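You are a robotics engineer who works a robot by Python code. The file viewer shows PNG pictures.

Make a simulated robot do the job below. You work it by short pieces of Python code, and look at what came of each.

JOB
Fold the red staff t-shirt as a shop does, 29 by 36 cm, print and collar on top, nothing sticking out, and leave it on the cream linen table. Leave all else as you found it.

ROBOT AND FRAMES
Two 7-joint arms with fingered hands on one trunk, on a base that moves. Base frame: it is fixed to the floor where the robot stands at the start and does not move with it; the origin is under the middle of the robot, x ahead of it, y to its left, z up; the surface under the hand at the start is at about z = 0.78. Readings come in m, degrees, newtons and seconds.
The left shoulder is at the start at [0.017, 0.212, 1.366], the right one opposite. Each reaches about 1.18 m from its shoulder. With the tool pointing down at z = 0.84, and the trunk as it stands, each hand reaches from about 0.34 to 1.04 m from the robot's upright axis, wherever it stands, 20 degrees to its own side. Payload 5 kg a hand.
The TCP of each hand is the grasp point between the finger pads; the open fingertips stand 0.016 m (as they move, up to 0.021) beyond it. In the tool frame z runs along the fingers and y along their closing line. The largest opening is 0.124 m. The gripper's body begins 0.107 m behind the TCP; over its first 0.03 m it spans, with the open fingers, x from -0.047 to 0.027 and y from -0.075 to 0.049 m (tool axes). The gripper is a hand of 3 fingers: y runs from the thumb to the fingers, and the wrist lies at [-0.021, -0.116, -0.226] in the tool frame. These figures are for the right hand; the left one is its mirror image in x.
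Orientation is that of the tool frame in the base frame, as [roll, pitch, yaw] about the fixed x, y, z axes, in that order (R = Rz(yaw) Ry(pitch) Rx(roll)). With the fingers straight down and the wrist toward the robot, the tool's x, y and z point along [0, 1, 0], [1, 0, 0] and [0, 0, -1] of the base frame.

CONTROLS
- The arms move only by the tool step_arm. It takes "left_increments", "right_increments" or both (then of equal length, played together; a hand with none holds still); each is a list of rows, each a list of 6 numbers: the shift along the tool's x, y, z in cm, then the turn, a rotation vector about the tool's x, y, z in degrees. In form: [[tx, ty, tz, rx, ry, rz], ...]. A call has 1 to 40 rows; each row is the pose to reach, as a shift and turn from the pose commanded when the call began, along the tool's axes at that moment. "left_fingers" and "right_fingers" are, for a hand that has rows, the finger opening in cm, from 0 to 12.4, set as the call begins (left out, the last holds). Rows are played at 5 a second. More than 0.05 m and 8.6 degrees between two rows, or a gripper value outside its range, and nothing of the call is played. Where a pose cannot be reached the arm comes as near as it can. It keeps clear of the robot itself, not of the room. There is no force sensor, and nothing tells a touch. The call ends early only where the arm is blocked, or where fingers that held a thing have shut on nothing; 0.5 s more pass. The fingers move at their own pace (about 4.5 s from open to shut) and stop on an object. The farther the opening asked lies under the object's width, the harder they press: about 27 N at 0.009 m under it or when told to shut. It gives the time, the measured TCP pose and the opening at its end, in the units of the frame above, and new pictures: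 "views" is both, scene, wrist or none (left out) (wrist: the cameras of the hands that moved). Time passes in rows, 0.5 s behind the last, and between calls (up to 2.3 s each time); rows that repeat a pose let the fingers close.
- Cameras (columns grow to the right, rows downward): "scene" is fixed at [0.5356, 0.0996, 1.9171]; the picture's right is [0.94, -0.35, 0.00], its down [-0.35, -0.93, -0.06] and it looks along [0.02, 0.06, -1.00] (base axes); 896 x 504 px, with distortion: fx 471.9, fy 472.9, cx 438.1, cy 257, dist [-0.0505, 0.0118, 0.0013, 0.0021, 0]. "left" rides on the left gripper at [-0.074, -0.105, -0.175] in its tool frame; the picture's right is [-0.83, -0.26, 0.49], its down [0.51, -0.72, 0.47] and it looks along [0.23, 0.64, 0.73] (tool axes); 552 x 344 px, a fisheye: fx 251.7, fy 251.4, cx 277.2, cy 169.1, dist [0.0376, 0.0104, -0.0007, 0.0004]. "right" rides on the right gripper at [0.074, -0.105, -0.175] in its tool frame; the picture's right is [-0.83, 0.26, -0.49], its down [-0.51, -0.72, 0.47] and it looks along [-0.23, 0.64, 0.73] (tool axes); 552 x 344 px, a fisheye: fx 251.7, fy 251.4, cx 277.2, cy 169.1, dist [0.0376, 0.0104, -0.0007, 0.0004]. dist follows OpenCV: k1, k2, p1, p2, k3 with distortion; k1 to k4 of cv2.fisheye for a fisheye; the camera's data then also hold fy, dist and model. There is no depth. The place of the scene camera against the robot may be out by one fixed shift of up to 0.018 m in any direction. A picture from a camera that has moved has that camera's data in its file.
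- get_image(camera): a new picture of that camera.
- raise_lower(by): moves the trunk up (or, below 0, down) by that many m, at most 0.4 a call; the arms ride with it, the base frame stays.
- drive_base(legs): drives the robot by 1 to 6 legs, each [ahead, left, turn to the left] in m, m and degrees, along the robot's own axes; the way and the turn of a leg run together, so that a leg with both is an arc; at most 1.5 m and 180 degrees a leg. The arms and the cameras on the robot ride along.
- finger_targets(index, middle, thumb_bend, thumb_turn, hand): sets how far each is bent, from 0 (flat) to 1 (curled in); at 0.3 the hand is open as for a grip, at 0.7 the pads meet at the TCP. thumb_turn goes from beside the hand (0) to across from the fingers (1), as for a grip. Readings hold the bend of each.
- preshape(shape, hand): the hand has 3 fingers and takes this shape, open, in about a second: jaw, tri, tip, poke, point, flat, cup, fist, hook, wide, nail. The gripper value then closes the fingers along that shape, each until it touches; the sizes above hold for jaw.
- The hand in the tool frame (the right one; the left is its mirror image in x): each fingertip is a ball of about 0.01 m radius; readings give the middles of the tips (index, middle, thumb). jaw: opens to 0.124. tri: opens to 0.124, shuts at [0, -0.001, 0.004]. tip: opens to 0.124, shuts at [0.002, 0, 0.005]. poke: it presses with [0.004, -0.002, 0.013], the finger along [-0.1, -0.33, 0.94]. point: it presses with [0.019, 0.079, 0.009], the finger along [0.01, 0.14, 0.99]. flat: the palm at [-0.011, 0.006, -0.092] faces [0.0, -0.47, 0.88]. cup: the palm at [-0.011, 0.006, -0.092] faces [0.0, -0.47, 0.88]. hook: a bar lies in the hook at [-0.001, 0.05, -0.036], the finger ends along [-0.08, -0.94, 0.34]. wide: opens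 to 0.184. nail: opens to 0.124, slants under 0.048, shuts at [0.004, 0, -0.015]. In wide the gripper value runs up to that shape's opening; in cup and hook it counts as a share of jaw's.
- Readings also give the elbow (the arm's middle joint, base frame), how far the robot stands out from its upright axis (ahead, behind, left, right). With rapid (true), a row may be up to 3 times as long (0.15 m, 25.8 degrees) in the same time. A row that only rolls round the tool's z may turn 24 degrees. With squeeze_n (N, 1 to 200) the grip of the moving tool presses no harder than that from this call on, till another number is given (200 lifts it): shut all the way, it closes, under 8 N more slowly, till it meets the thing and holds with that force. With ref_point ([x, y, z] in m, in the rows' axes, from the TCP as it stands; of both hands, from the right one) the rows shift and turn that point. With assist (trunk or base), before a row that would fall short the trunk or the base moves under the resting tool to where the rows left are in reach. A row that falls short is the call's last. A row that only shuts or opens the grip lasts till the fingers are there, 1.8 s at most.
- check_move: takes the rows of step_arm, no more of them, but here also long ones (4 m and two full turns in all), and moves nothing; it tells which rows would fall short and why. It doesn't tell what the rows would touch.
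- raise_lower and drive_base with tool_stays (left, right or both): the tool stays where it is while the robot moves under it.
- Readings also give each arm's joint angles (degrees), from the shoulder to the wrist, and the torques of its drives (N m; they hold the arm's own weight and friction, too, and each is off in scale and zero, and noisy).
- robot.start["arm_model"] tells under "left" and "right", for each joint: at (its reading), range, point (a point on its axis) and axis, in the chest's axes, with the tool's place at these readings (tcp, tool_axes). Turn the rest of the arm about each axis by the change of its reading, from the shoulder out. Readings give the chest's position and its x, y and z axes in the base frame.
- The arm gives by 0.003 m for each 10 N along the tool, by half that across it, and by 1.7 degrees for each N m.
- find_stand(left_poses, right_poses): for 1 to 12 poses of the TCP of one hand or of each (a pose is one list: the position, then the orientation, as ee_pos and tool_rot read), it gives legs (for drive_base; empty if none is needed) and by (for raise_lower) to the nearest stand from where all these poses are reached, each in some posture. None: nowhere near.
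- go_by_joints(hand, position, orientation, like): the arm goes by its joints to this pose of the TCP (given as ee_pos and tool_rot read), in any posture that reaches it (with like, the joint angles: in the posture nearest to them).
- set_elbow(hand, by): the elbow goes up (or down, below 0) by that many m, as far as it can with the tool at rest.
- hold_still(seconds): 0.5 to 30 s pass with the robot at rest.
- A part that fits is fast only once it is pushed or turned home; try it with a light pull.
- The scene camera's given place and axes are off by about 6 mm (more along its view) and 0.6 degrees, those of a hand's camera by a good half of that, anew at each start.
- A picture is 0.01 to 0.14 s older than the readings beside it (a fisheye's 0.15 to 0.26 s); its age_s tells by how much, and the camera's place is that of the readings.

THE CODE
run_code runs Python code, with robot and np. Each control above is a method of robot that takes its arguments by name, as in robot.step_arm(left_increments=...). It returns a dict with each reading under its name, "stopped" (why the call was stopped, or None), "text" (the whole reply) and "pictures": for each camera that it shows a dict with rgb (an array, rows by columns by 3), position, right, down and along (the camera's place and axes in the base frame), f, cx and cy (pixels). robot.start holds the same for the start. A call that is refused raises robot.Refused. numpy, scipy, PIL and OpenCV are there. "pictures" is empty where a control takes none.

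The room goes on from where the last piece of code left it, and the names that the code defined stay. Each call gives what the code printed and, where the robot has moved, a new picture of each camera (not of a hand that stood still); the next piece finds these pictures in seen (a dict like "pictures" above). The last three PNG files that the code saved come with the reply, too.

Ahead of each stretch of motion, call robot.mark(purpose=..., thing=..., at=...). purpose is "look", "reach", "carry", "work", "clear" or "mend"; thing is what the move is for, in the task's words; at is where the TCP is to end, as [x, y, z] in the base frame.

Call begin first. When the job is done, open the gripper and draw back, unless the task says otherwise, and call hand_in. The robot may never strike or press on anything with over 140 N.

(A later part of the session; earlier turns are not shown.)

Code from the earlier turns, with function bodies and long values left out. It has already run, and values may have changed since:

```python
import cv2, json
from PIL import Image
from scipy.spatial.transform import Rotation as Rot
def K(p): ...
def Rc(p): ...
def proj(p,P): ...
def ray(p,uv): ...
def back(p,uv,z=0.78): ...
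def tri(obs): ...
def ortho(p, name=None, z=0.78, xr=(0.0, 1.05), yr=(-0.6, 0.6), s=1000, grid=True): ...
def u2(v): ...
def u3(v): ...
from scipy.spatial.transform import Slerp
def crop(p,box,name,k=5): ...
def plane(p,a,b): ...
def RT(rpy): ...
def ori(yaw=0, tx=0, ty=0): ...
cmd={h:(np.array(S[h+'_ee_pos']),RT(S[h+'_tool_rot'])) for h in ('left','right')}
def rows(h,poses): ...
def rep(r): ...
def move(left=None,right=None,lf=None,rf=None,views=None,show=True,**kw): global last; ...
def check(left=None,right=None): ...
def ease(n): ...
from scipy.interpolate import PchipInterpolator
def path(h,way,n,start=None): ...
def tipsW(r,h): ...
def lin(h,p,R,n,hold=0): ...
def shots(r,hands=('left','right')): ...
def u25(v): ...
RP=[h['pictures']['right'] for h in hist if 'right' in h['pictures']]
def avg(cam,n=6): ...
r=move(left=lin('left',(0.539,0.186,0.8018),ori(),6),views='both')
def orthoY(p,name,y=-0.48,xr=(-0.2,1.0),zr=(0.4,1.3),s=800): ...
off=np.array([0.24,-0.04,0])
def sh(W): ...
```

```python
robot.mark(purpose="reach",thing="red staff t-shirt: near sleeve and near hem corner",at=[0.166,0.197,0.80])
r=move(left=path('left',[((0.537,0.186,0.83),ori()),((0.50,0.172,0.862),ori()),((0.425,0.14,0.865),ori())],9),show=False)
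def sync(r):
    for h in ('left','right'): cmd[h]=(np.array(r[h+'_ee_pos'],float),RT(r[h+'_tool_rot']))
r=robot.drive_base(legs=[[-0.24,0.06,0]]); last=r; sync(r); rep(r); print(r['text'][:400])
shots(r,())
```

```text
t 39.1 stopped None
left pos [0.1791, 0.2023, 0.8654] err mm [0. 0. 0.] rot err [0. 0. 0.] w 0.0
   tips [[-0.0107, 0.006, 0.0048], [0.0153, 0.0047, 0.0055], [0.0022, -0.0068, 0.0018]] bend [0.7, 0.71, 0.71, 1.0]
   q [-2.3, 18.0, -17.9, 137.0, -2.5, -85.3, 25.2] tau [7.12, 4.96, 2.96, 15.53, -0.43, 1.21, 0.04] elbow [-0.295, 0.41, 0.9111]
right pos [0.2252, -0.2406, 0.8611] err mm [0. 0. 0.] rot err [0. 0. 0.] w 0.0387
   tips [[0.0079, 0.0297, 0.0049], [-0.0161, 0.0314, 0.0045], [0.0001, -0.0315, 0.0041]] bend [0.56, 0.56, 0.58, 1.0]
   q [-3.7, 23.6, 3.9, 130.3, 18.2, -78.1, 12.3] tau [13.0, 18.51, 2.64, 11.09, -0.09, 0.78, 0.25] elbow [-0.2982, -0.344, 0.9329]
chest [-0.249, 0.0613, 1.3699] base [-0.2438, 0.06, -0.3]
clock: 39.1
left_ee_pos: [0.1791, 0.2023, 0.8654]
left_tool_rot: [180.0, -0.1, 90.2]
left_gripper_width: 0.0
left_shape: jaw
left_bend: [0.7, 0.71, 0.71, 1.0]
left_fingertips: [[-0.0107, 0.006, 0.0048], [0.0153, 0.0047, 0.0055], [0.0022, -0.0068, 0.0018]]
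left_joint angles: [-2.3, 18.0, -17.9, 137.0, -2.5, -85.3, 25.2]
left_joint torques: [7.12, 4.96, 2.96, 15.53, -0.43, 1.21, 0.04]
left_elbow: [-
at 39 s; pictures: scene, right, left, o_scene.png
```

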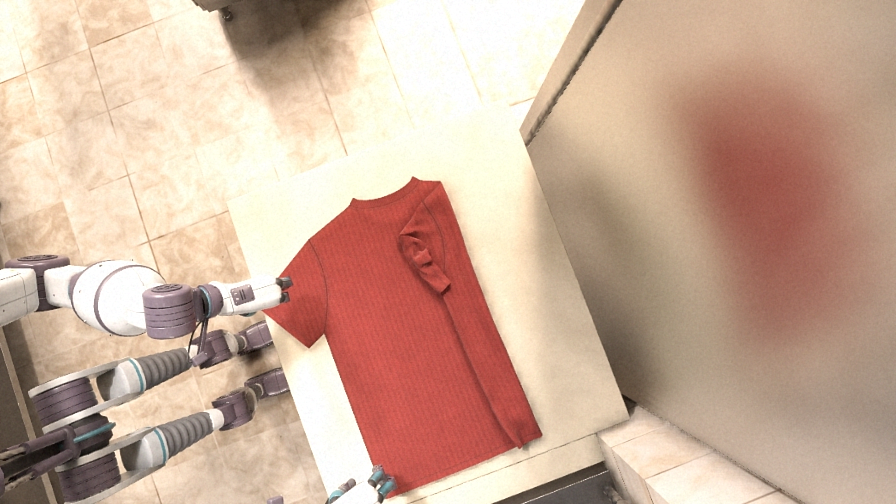

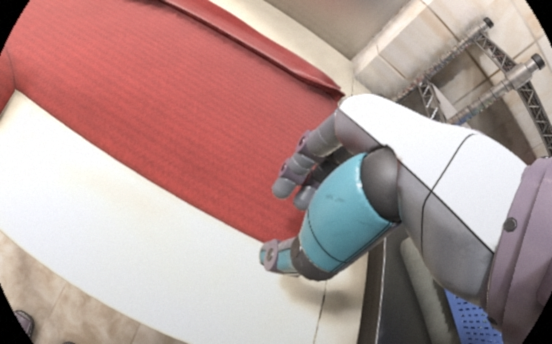

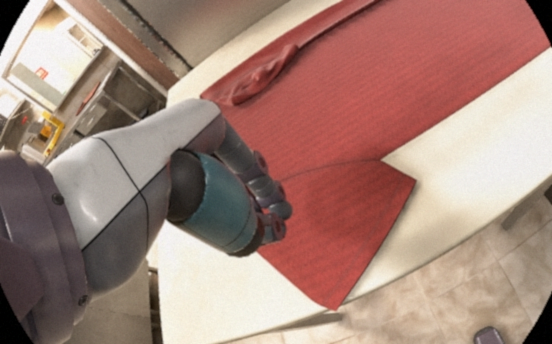

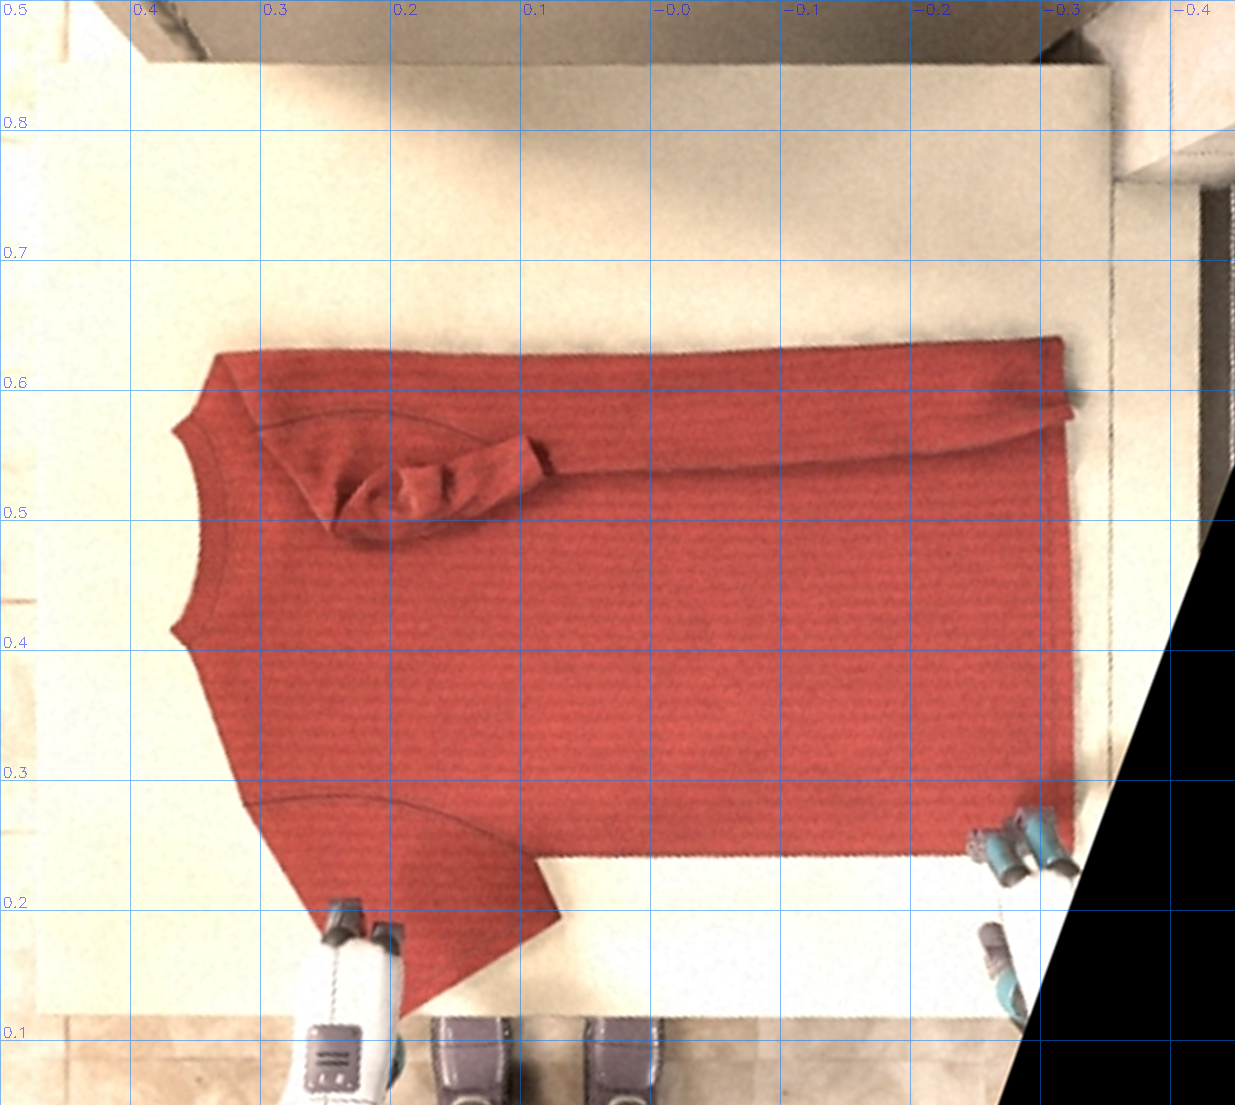

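```python
PL,PR,PS=seen['left'],seen['right'],seen['scene']
ortho(PL,'oL.png',z=0.786,xr=(0.0,0.45),yr=(-0.1,0.5),s=2000)
ortho(PR,'oR.png',z=0.786,xr=(0.0,0.6),yr=(-0.5,0.15),s=1800)
crop(PS,(0,230,300,504),'c1.png',4)
```

```text
at 39 s; pictures: oL.png, oR.png, c1.png
```

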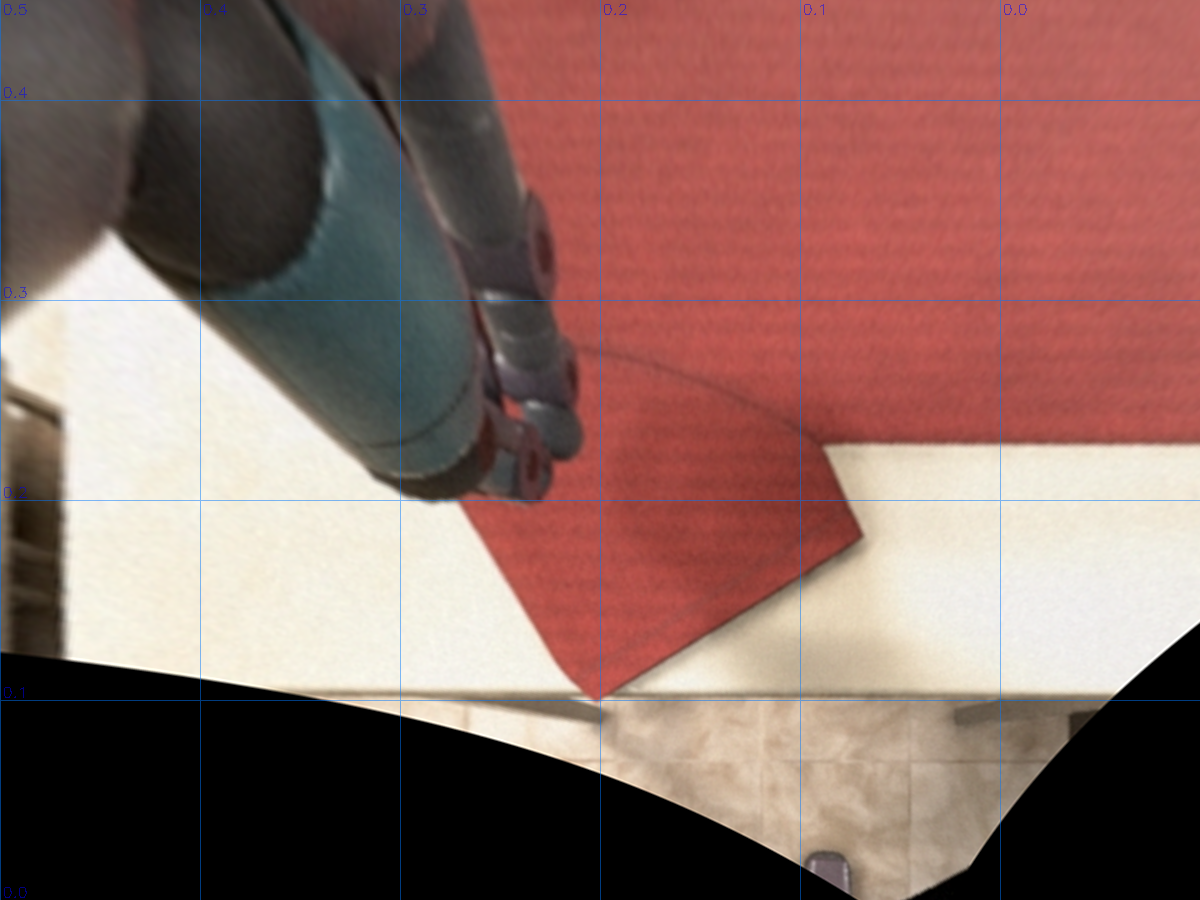

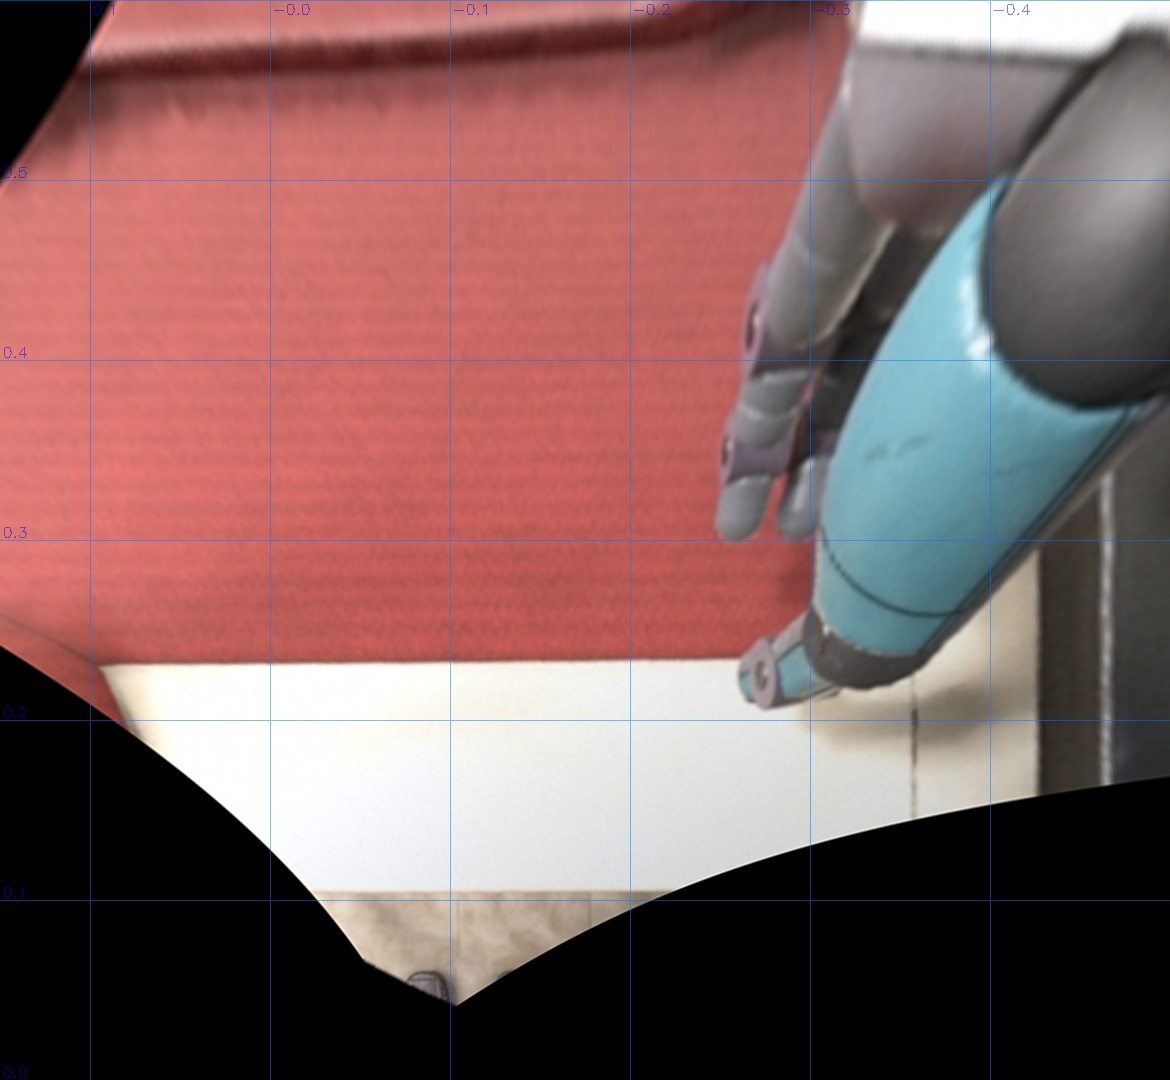

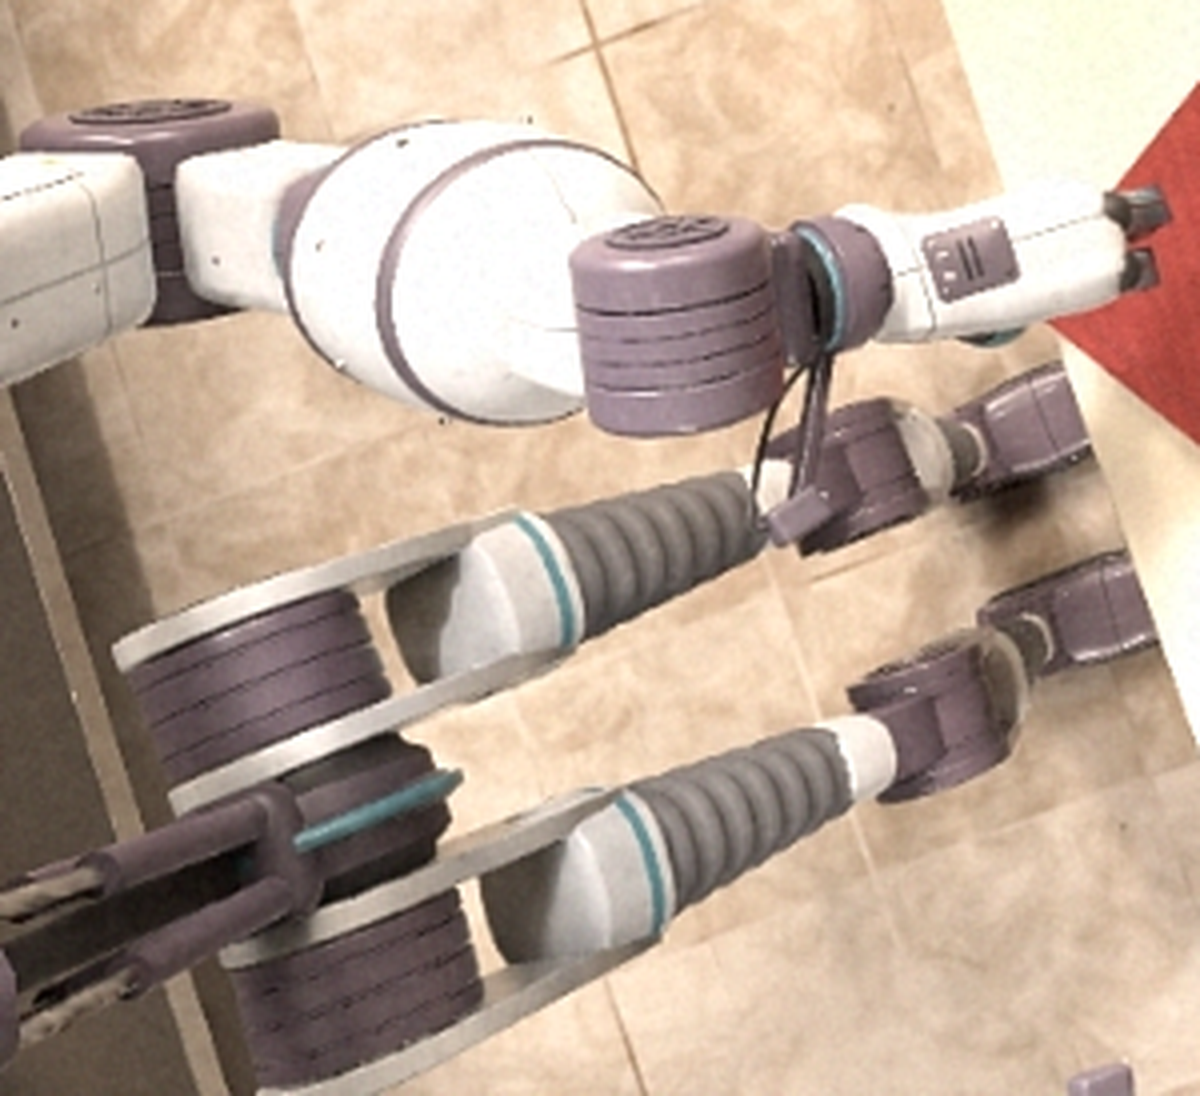

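```python
n=12
Lp=path('left',[((0.157,0.197,0.84),ori(ty=-1)),((0.152,0.196,0.815),ori(ty=-1.5)),((0.152,0.196,0.7975),ori(ty=-1.5))],n)
Rp=path('right',[((0.26,-0.292,0.84),ori(ty=-1)),((0.2675,-0.299,0.815),ori(ty=-1.5)),((0.2675,-0.299,0.7985),ori(ty=-1.5))],n)
c=check(left=Lp,right=Rp)
if 'every row is in reach' in c['text']:
    r=move(left=Lp,right=Rp,lf=4.4,views='both')
    crop(r['pictures']['left'],(180,130,420,330),'c1.png',5)
    crop(r['pictures']['right'],(160,130,400,330),'c2.png',5)
```

```text
every row is in reach
left fingertips at the last pose, as now bent (base frame): [[0.159, 0.186, 0.792], [0.158, 0.211, 0.792], [0.146, 0.198, 0.795]]
right fingertips at the last pose, as now bent (base frame): [[0.299, -0.291, 0.793], [0.3, -0.315, 0.794], [0.238, -0.299, 0.793]]
t 41.8 stopped None
left pos [0.1528, 0.1954, 0.7993] err mm [ 0.8 -0.6  1.8] rot err [-0.2  0.2  0.2] w 0.0447
   tips [[-0.0074, 0.0322, 0.0045], [0.0147, 0.0323, 0.0054], [-0.0002, -0.033, 0.0029]] bend [0.56, 0.56, 0.55, 1.0]
   q [-9.8, 18.3, -19.3, 132.7, -7.4, -73.0, 27.7] tau [1.47, 5.6, 1.33, 13.31, -0.12, 0.7, 0.01] elbow [-0.3541, 0.4109, 0.924]
right pos [0.2684, -0.299, 0.8001] err mm [0.9 0.  1.6] rot err [ 0.  -0.  -0.2] w 0.0393
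   tips [[0.0079, 0.0297, 0.0049], [-0.0161, 0.0314, 0.0045], [0.0001, -0.0315, 0.0041]] bend [0.56, 0.56, 0.58, 1.0]
   q [-2.3, 25.1, 6.0, 117.9, 21.9, -67.0, 7.6] tau [12.03, 20.48, 2.12, 9.42, -0.01, 0.15, 0.22] elbow [-0.286, -0.357, 0.9369]
chest [-0.249, 0.0614, 1.3702] base [-0.2439, 0.0601, -0.3]
at 42 s; pictures: scene, right, left, c1.png, c2.png
```

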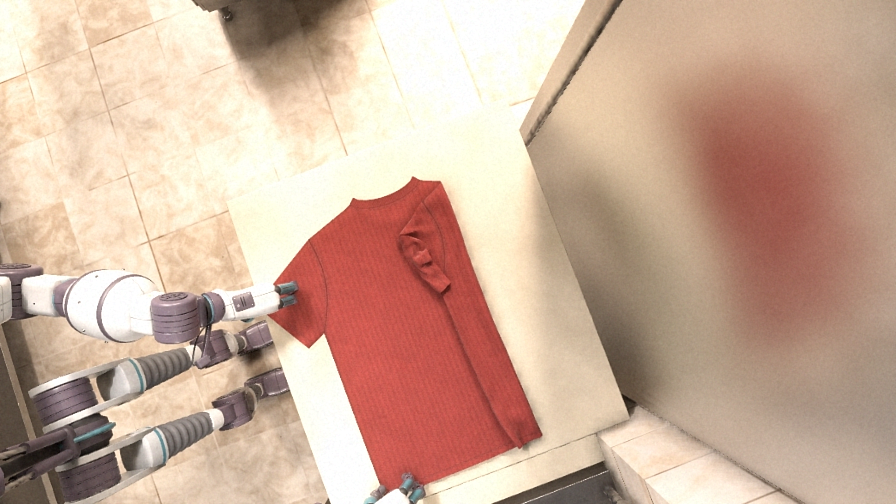

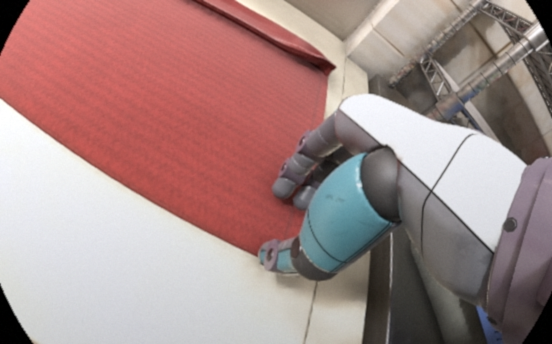

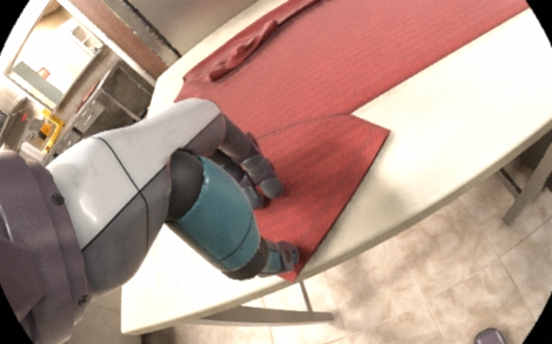

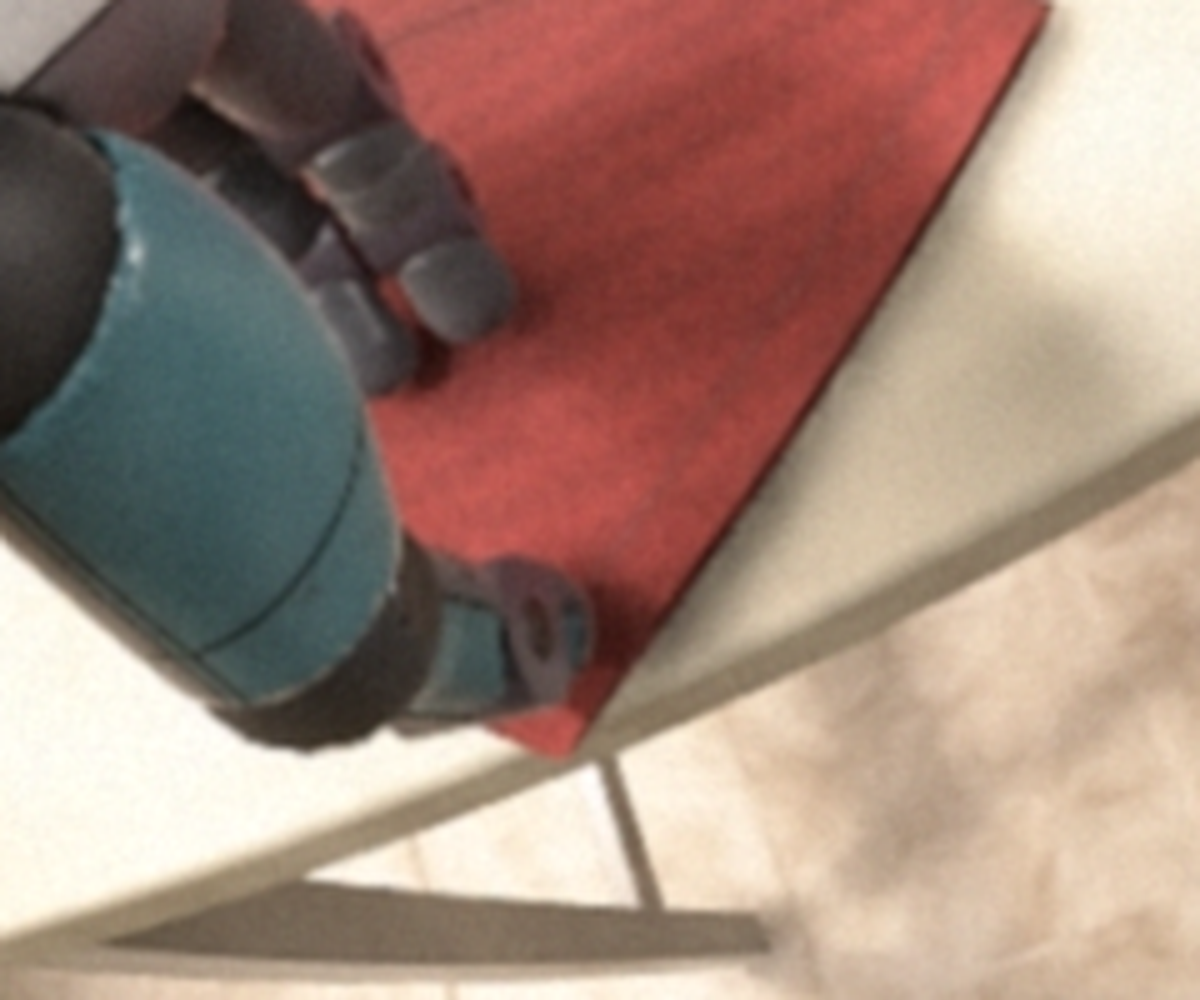

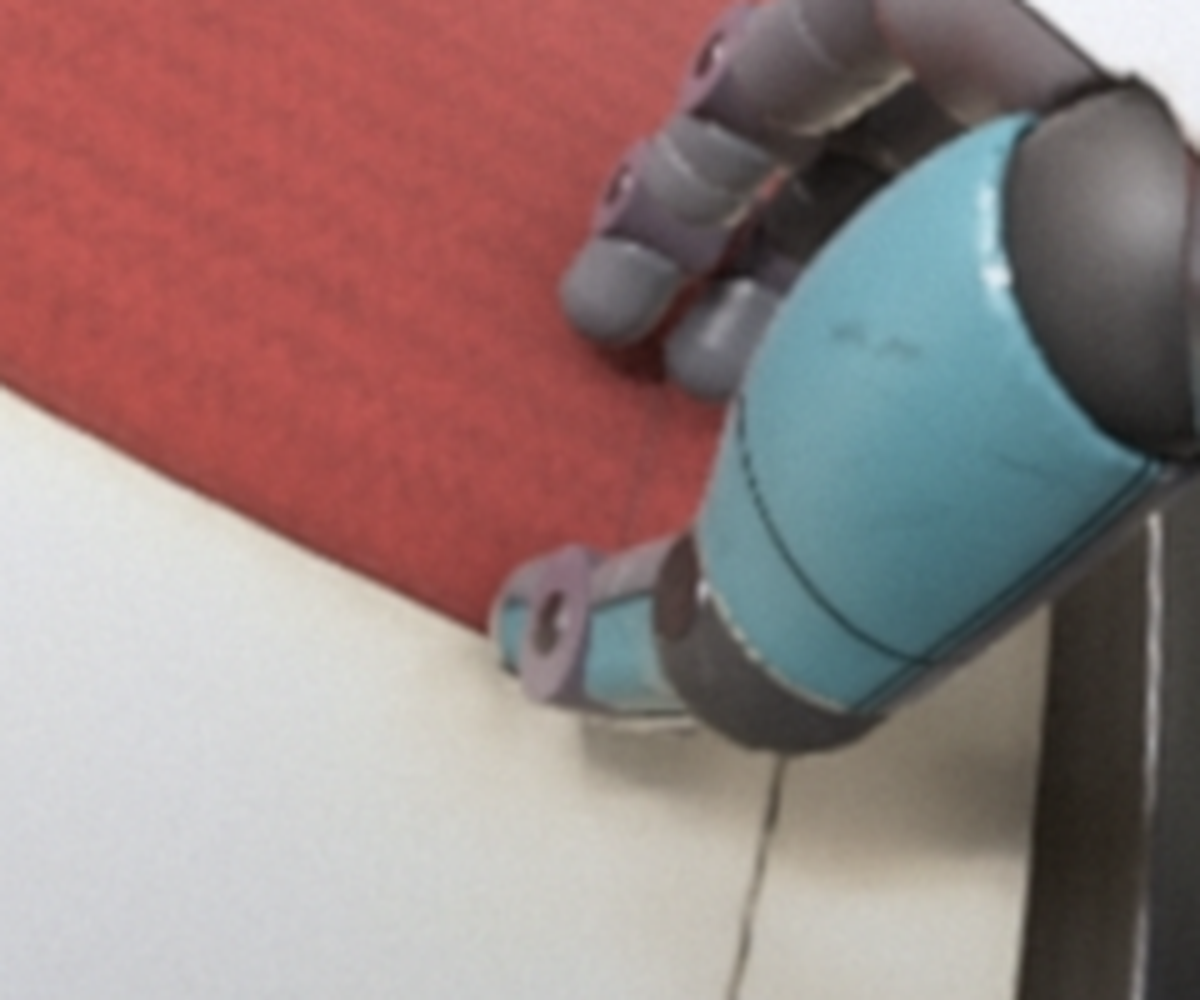

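```python
def gather(h,p,R,n,hold):
    o=lin(h,p,R,n,hold)
    return [(np.array([q[0],q[1],p[2]]),R) for q,_ in o]
r=move(left=gather('left',(0.177,0.196,0.7968),ori(ty=-2.8),9,2),right=gather('right',(0.2915,-0.299,0.7978),ori(ty=-2.2),8,3),lf=0,rf=0,views='both')
crop(r['pictures']['left'],(180,110,420,310),'c1.png',5)
crop(r['pictures']['right'],(160,110,400,310),'c2.png',5)
```

```text
t 44.5 stopped None
left pos [0.177, 0.1956, 0.7995] err mm [ 0.  -0.4  2.7] rot err [-0.1  0.3  0.2] w 0.0
   tips [[-0.0077, 0.0028, 0.0045], [0.0154, 0.0012, 0.005], [0.0008, -0.0125, 0.0037]] bend [0.7, 0.71, 0.69, 1.0]
   q [-7.2, 17.7, -19.2, 130.8, -7.1, -72.5, 27.2] tau [2.51, 5.81, 2.19, 13.03, -0.41, 0.83, 0.06] elbow [-0.3348, 0.4068, 0.918]
right pos [0.2918, -0.2986, 0.7995] err mm [0.3 0.4 1.7] rot err [-0.1  0.3 -0.2] w 0.0
   tips [[0.0086, 0.0022, 0.0044], [-0.0152, 0.0055, 0.0041], [-0.0036, -0.0107, 0.0031]] bend [0.7, 0.71, 0.7, 1.0]
   q [0.7, 25.0, 4.8, 115.5, 21.5, -67.0, 7.4] tau [14.8, 21.33, 3.49, 9.45, -0.41, 0.44, 0.13] elbow [-0.2641, -0.3549, 0.9339]
chest [-0.2488, 0.0613, 1.3699] base [-0.2439, 0.0601, -0.3]
at 45 s; pictures: scene, right, left, c1.png, c2.png
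```

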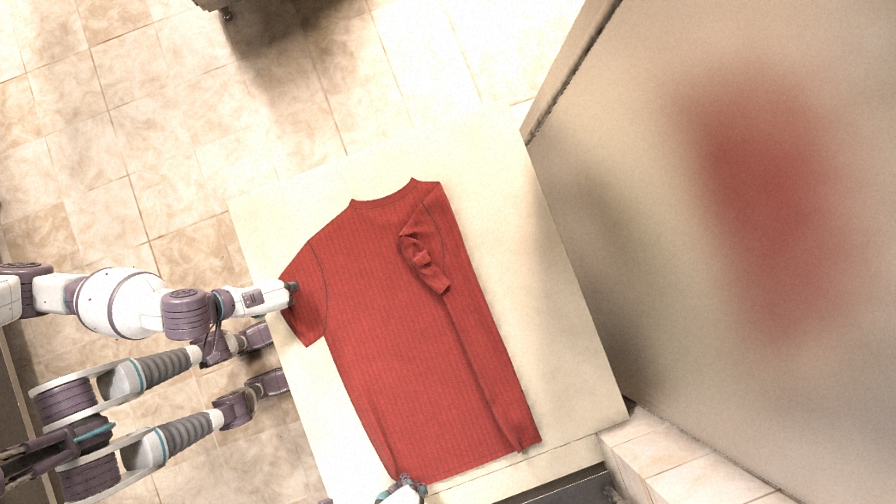

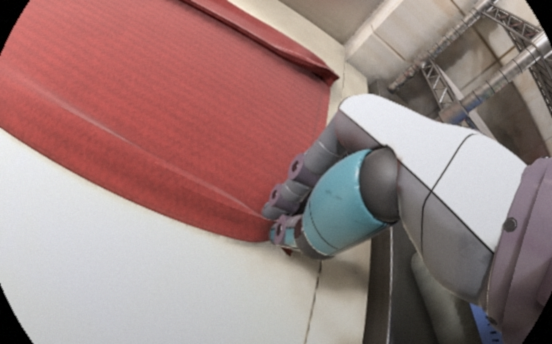

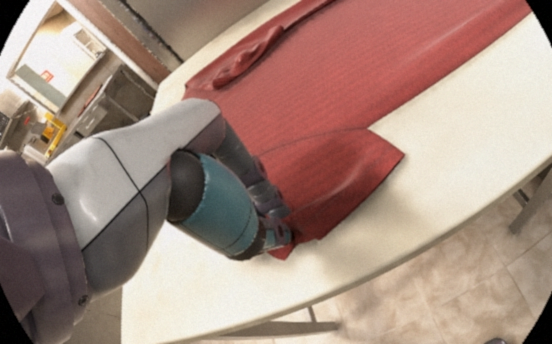

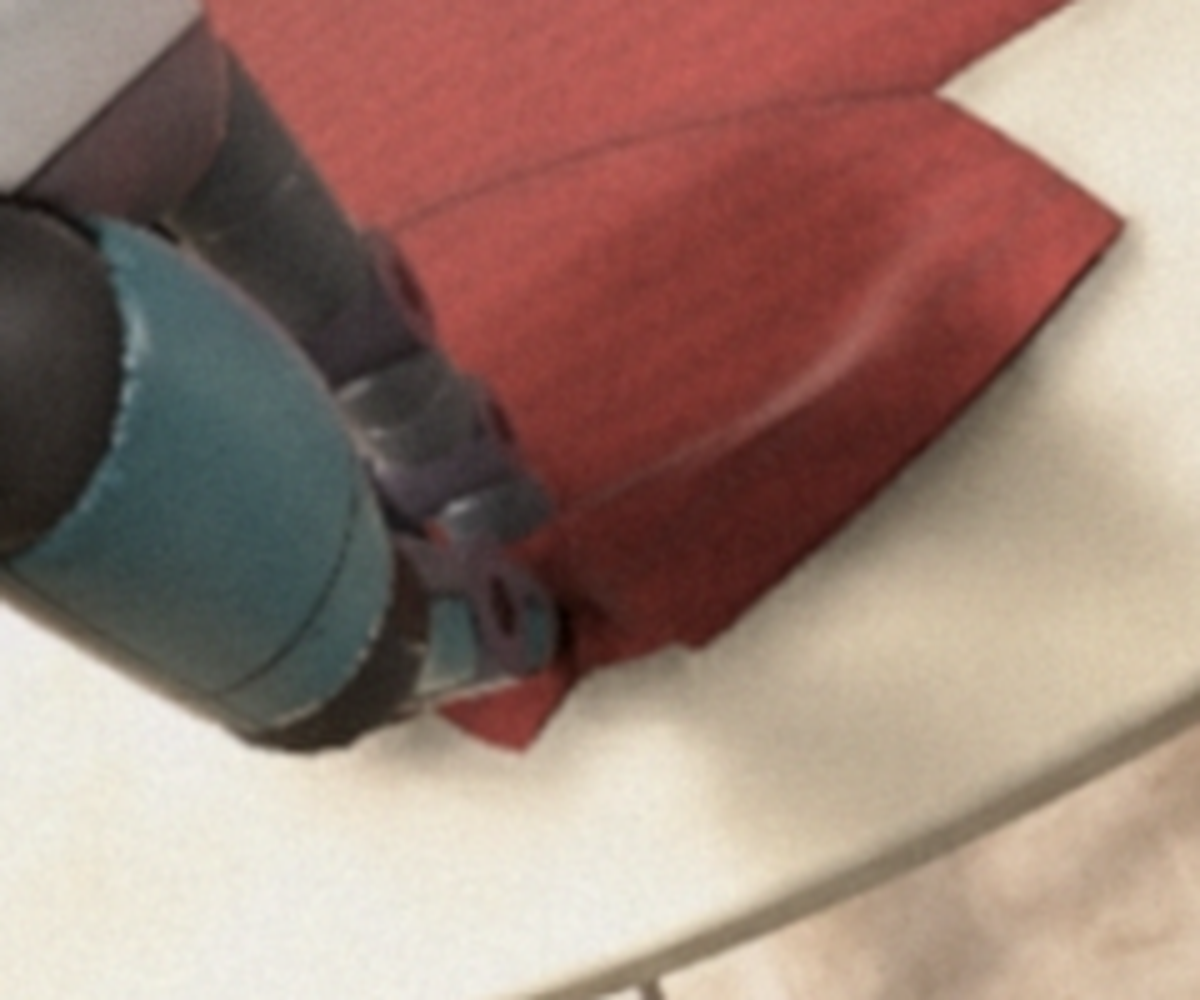

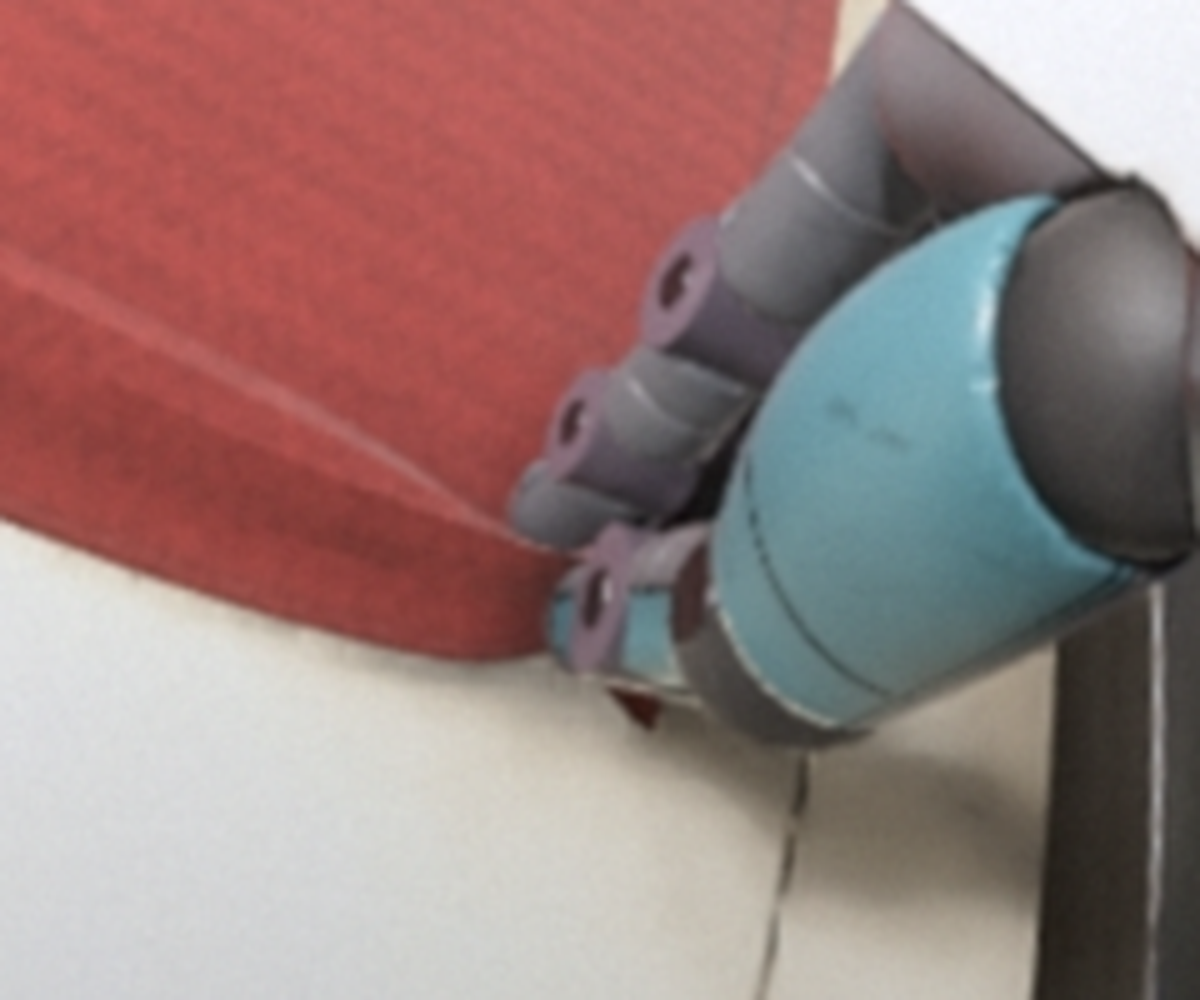

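```python
robot.mark(purpose="work",thing="red staff t-shirt: fold the near side in",at=[0.476,0.196,0.825])
def arc(h,way,n):
    # waypoints equally spaced in time, so that both hands stay in step
    W=[cmd[h]]+list(way); s=np.linspace(0,1,len(W)); t=np.clip(ease(n),0,1)
    P=PchipInterpolator(s,np.array([w[0] for w in W],float))(t); R=Slerp(s,Rot.concatenate([w[1] for w in W]))(t)
    return [(P[i],R[i]) for i in range(n)]
T=[3,10,18,26,34,42]
Lw=[((x,0.196,z),ori(ty=t)) for (x,z),t in zip([(0.188,0.842),(0.225,0.885),(0.278,0.913),(0.335,0.92),(0.395,0.90),(0.44,0.866)],T)]
Rw=[((x,y,z),ori(ty=t)) for (x,y,z),t in zip([(0.295,-0.300,0.815),(0.305,-0.302,0.83),(0.322,-0.304,0.84),(0.34,-0.305,0.843),(0.36,-0.305,0.839),(0.376,-0.305,0.831)],T)]
Lp=arc('left',Lw,18); Rp=arc('right',Rw,18)
c=check(left=Lp,right=Rp)
if 'every row is in reach' in c['text']:
    r=move(left=Lp,right=Rp,views='both'); shots(r)
```

```text
every row is in reach
left fingertips at the last pose, as now bent (base frame): [[0.44, 0.188, 0.859], [0.439, 0.211, 0.86], [0.429, 0.197, 0.871]]
right fingertips at the last pose, as now bent (base frame): [[0.376, -0.296, 0.824], [0.379, -0.32, 0.823], [0.366, -0.309, 0.834]]
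t 48.6 stopped None
left pos [0.4404, 0.1956, 0.8648] err mm [ 0.4 -0.4 -1.2] rot err [-0.1  0.1 -0.2] w 0.0
   tips [[-0.0077, 0.0028, 0.0045], [0.0132, 0.0015, 0.0062], [0.0012, -0.0138, 0.0033]] bend [0.7, 0.71, 0.69, 1.0]
   q [49.8, 12.4, -26.3, 73.7, 28.6, -110.1, 21.9] tau [40.55, 2.61, 7.63, 14.17, 0.18, 0.2, -0.01] elbow [0.0949, 0.3611, 1.0229]
right pos [0.3767, -0.305, 0.8303] err mm [ 0.7  0.  -0.7] rot err [-0.1 -0.2 -0.1] w 0.0
   tips [[0.0089, 0.0034, 0.0055], [-0.015, 0.0071, 0.0052], [-0.0041, -0.0089, 0.0028]] bend [0.7, 0.71, 0.7, 1.0]
   q [38.0, 26.0, -11.1, 80.5, 29.4, -108.9, 6.2] tau [46.68, 21.06, 4.23, 10.54, 0.22, -0.26, 0.18] elbow [0.005, -0.354, 0.9989]
chest [-0.2475, 0.0608, 1.3696] base [-0.2439, 0.06, -0.3]
at 49 s; pictures: scene, right, left, o_scene.png, left.png, right.png
```

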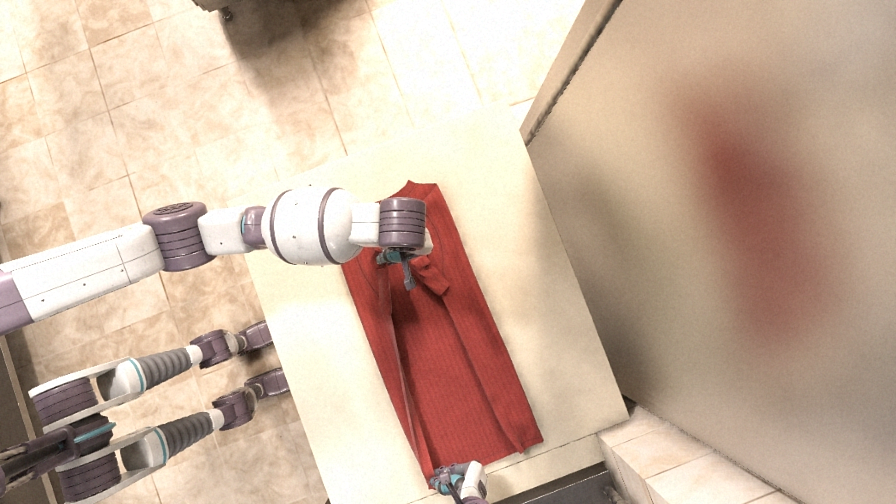

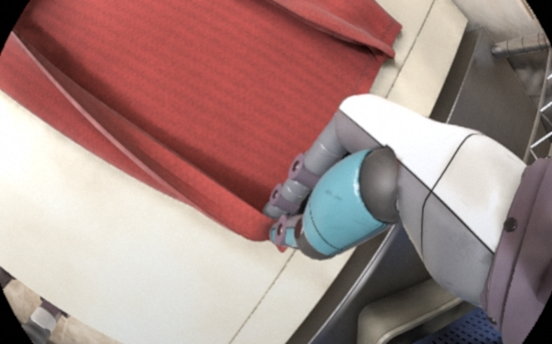

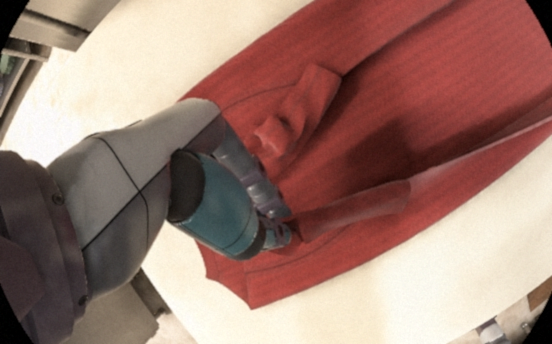

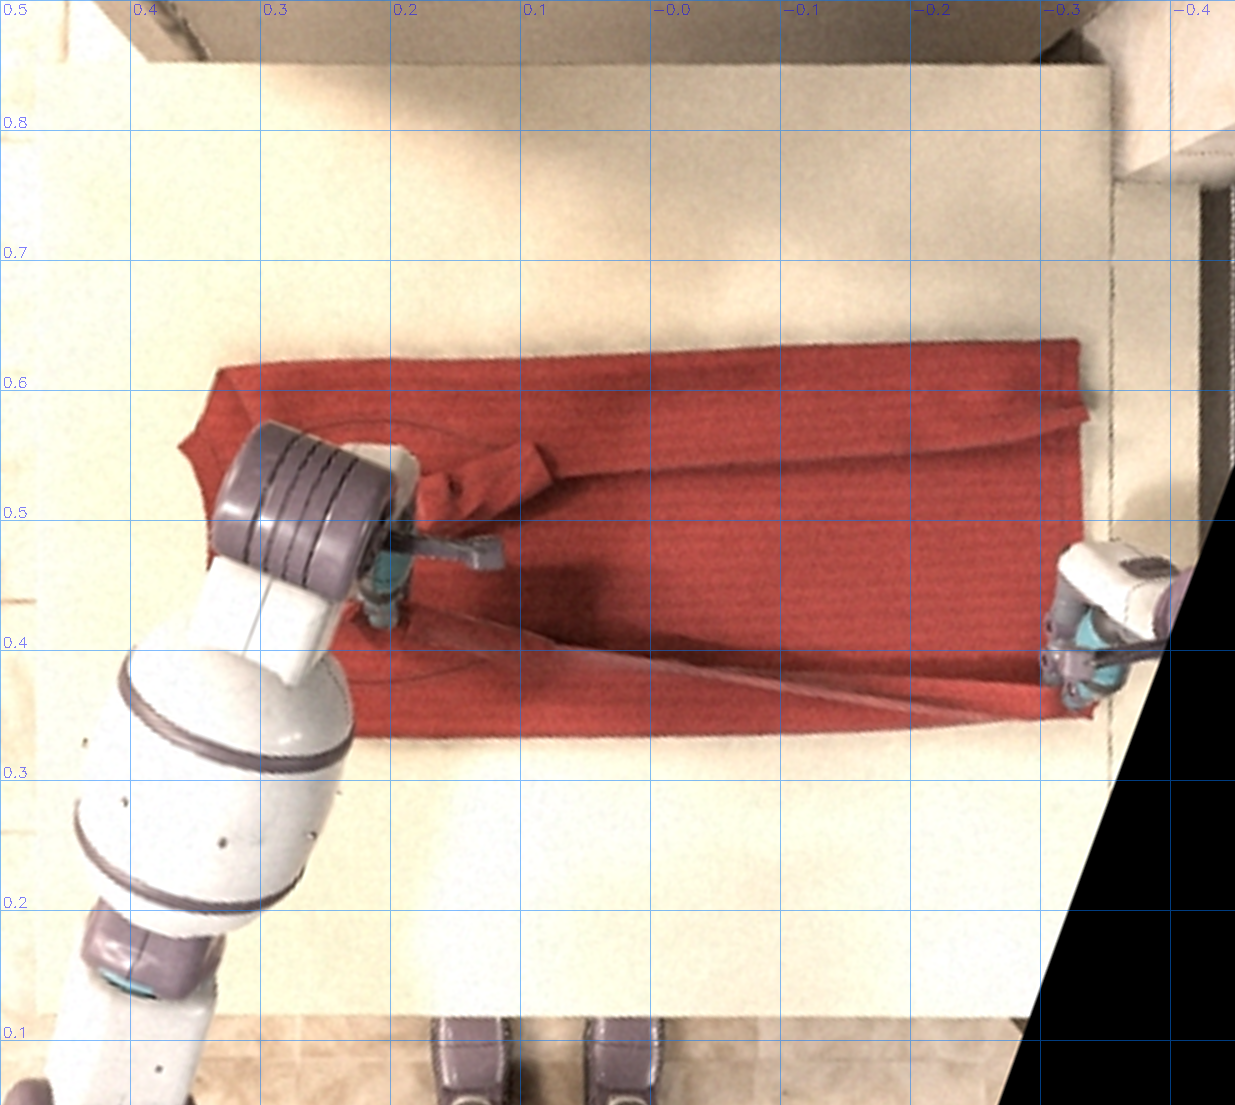

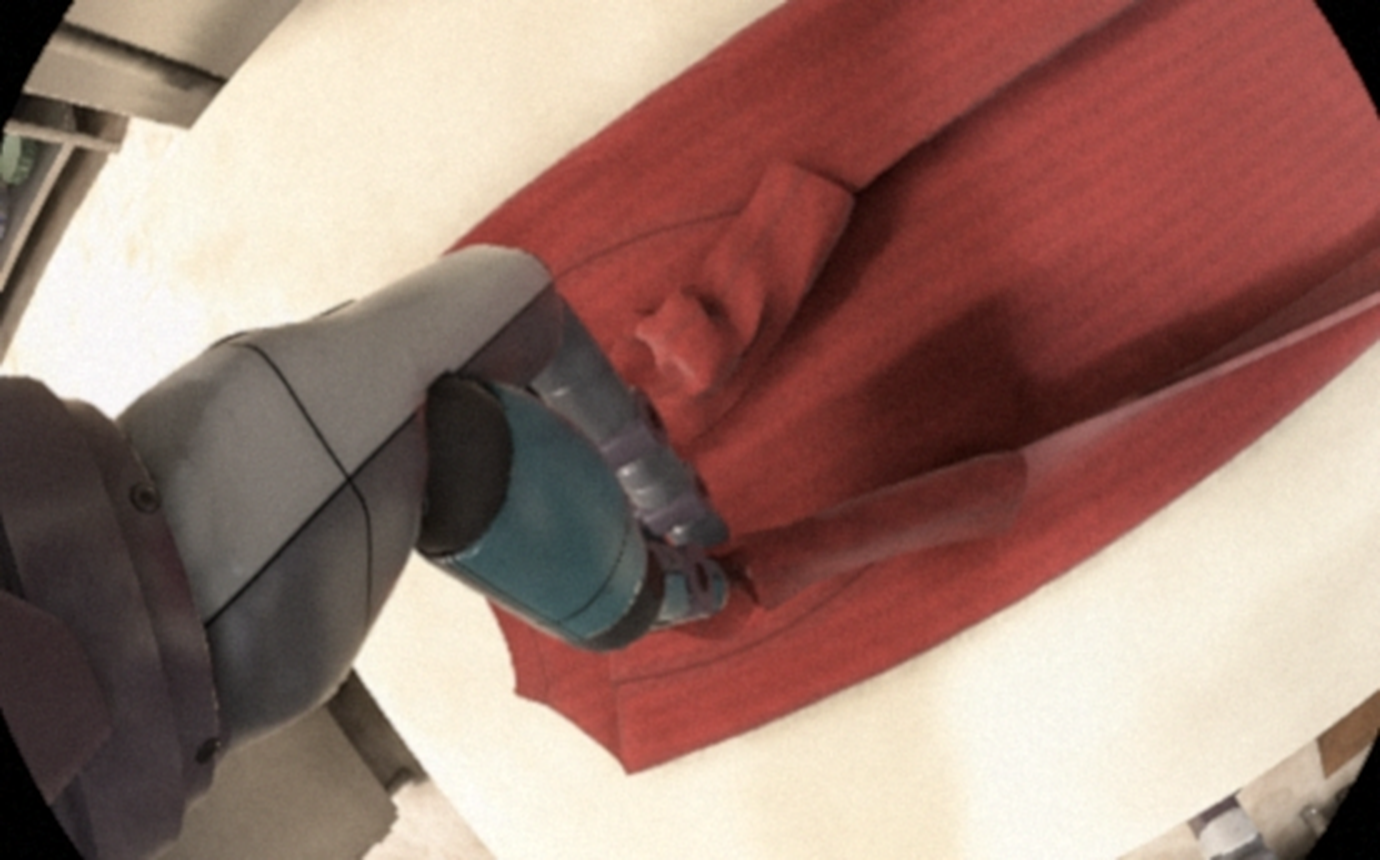

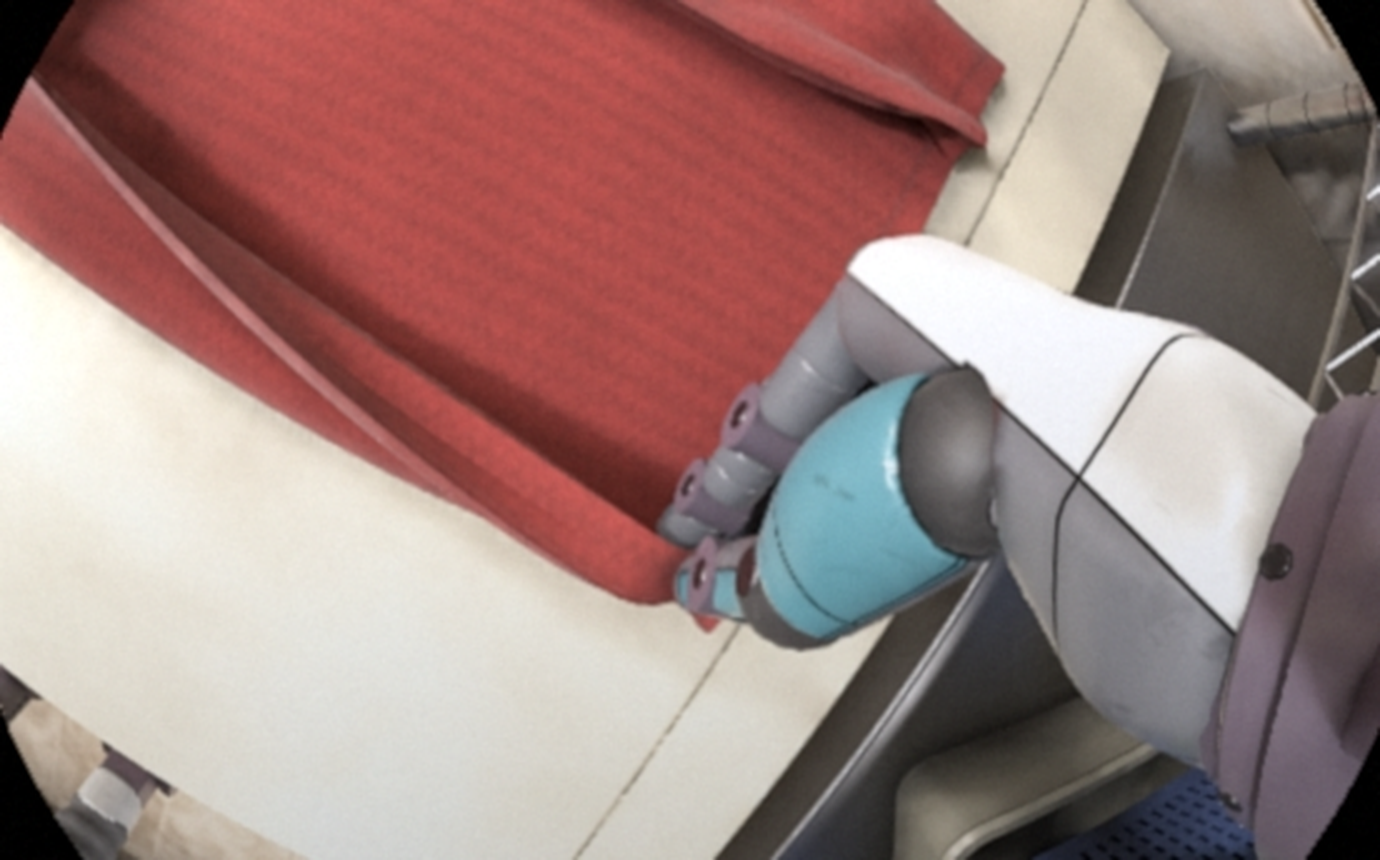

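```python
Lp=arc('left',[((0.463,0.196,0.842),ori(ty=46)),((0.476,0.196,0.818),ori(ty=50))],7)
Rp=arc('right',[((0.389,-0.305,0.823),ori(ty=46)),((0.398,-0.305,0.813),ori(ty=50))],7)
c=check(left=Lp,right=Rp)
if 'every row is in reach' in c['text']:
    r=move(left=Lp,right=Rp,views='both'); shots(r)
```

```text
every row is in reach
left fingertips at the last pose, as now bent (base frame): [[0.475, 0.188, 0.811], [0.474, 0.21, 0.812], [0.465, 0.197, 0.825]]
right fingertips at the last pose, as now bent (base frame): [[0.398, -0.296, 0.806], [0.4, -0.32, 0.803], [0.39, -0.309, 0.818]]
t 51.6 stopped None
left pos [0.4767, 0.1959, 0.8175] err mm [ 0.7 -0.1 -0.5] rot err [ 0.1 -0.1 -0.1] w 0.0
   tips [[-0.0077, 0.0028, 0.0045], [0.0132, 0.0015, 0.0062], [0.0012, -0.0138, 0.0033]] bend [0.7, 0.71, 0.69, 1.0]
   q [60.4, 11.4, -38.6, 49.9, 39.6, -101.7, 20.1] tau [45.05, 2.38, 6.99, 12.62, 0.25, -0.2, -0.04] elbow [0.152, 0.3471, 1.084]
right pos [0.3987, -0.3049, 0.812] err mm [ 0.7  0.1 -1. ] rot err [-0.1 -0.2  0.1] w 0.0
   tips [[0.0089, 0.0034, 0.0055], [-0.015, 0.0071, 0.0052], [-0.0041, -0.0089, 0.0028]] bend [0.7, 0.71, 0.7, 1.0]
   q [45.1, 23.6, -14.8, 66.0, 28.5, -109.8, 3.2] tau [52.57, 18.65, 3.38, 10.17, 0.25, -0.52, 0.11] elbow [0.054, -0.3332, 1.023]
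chest [-0.2481, 0.0612, 1.37] base [-0.2439, 0.0601, -0.3]
at 52 s; pictures: scene, right, left, o_scene.png, left.png, right.png
```

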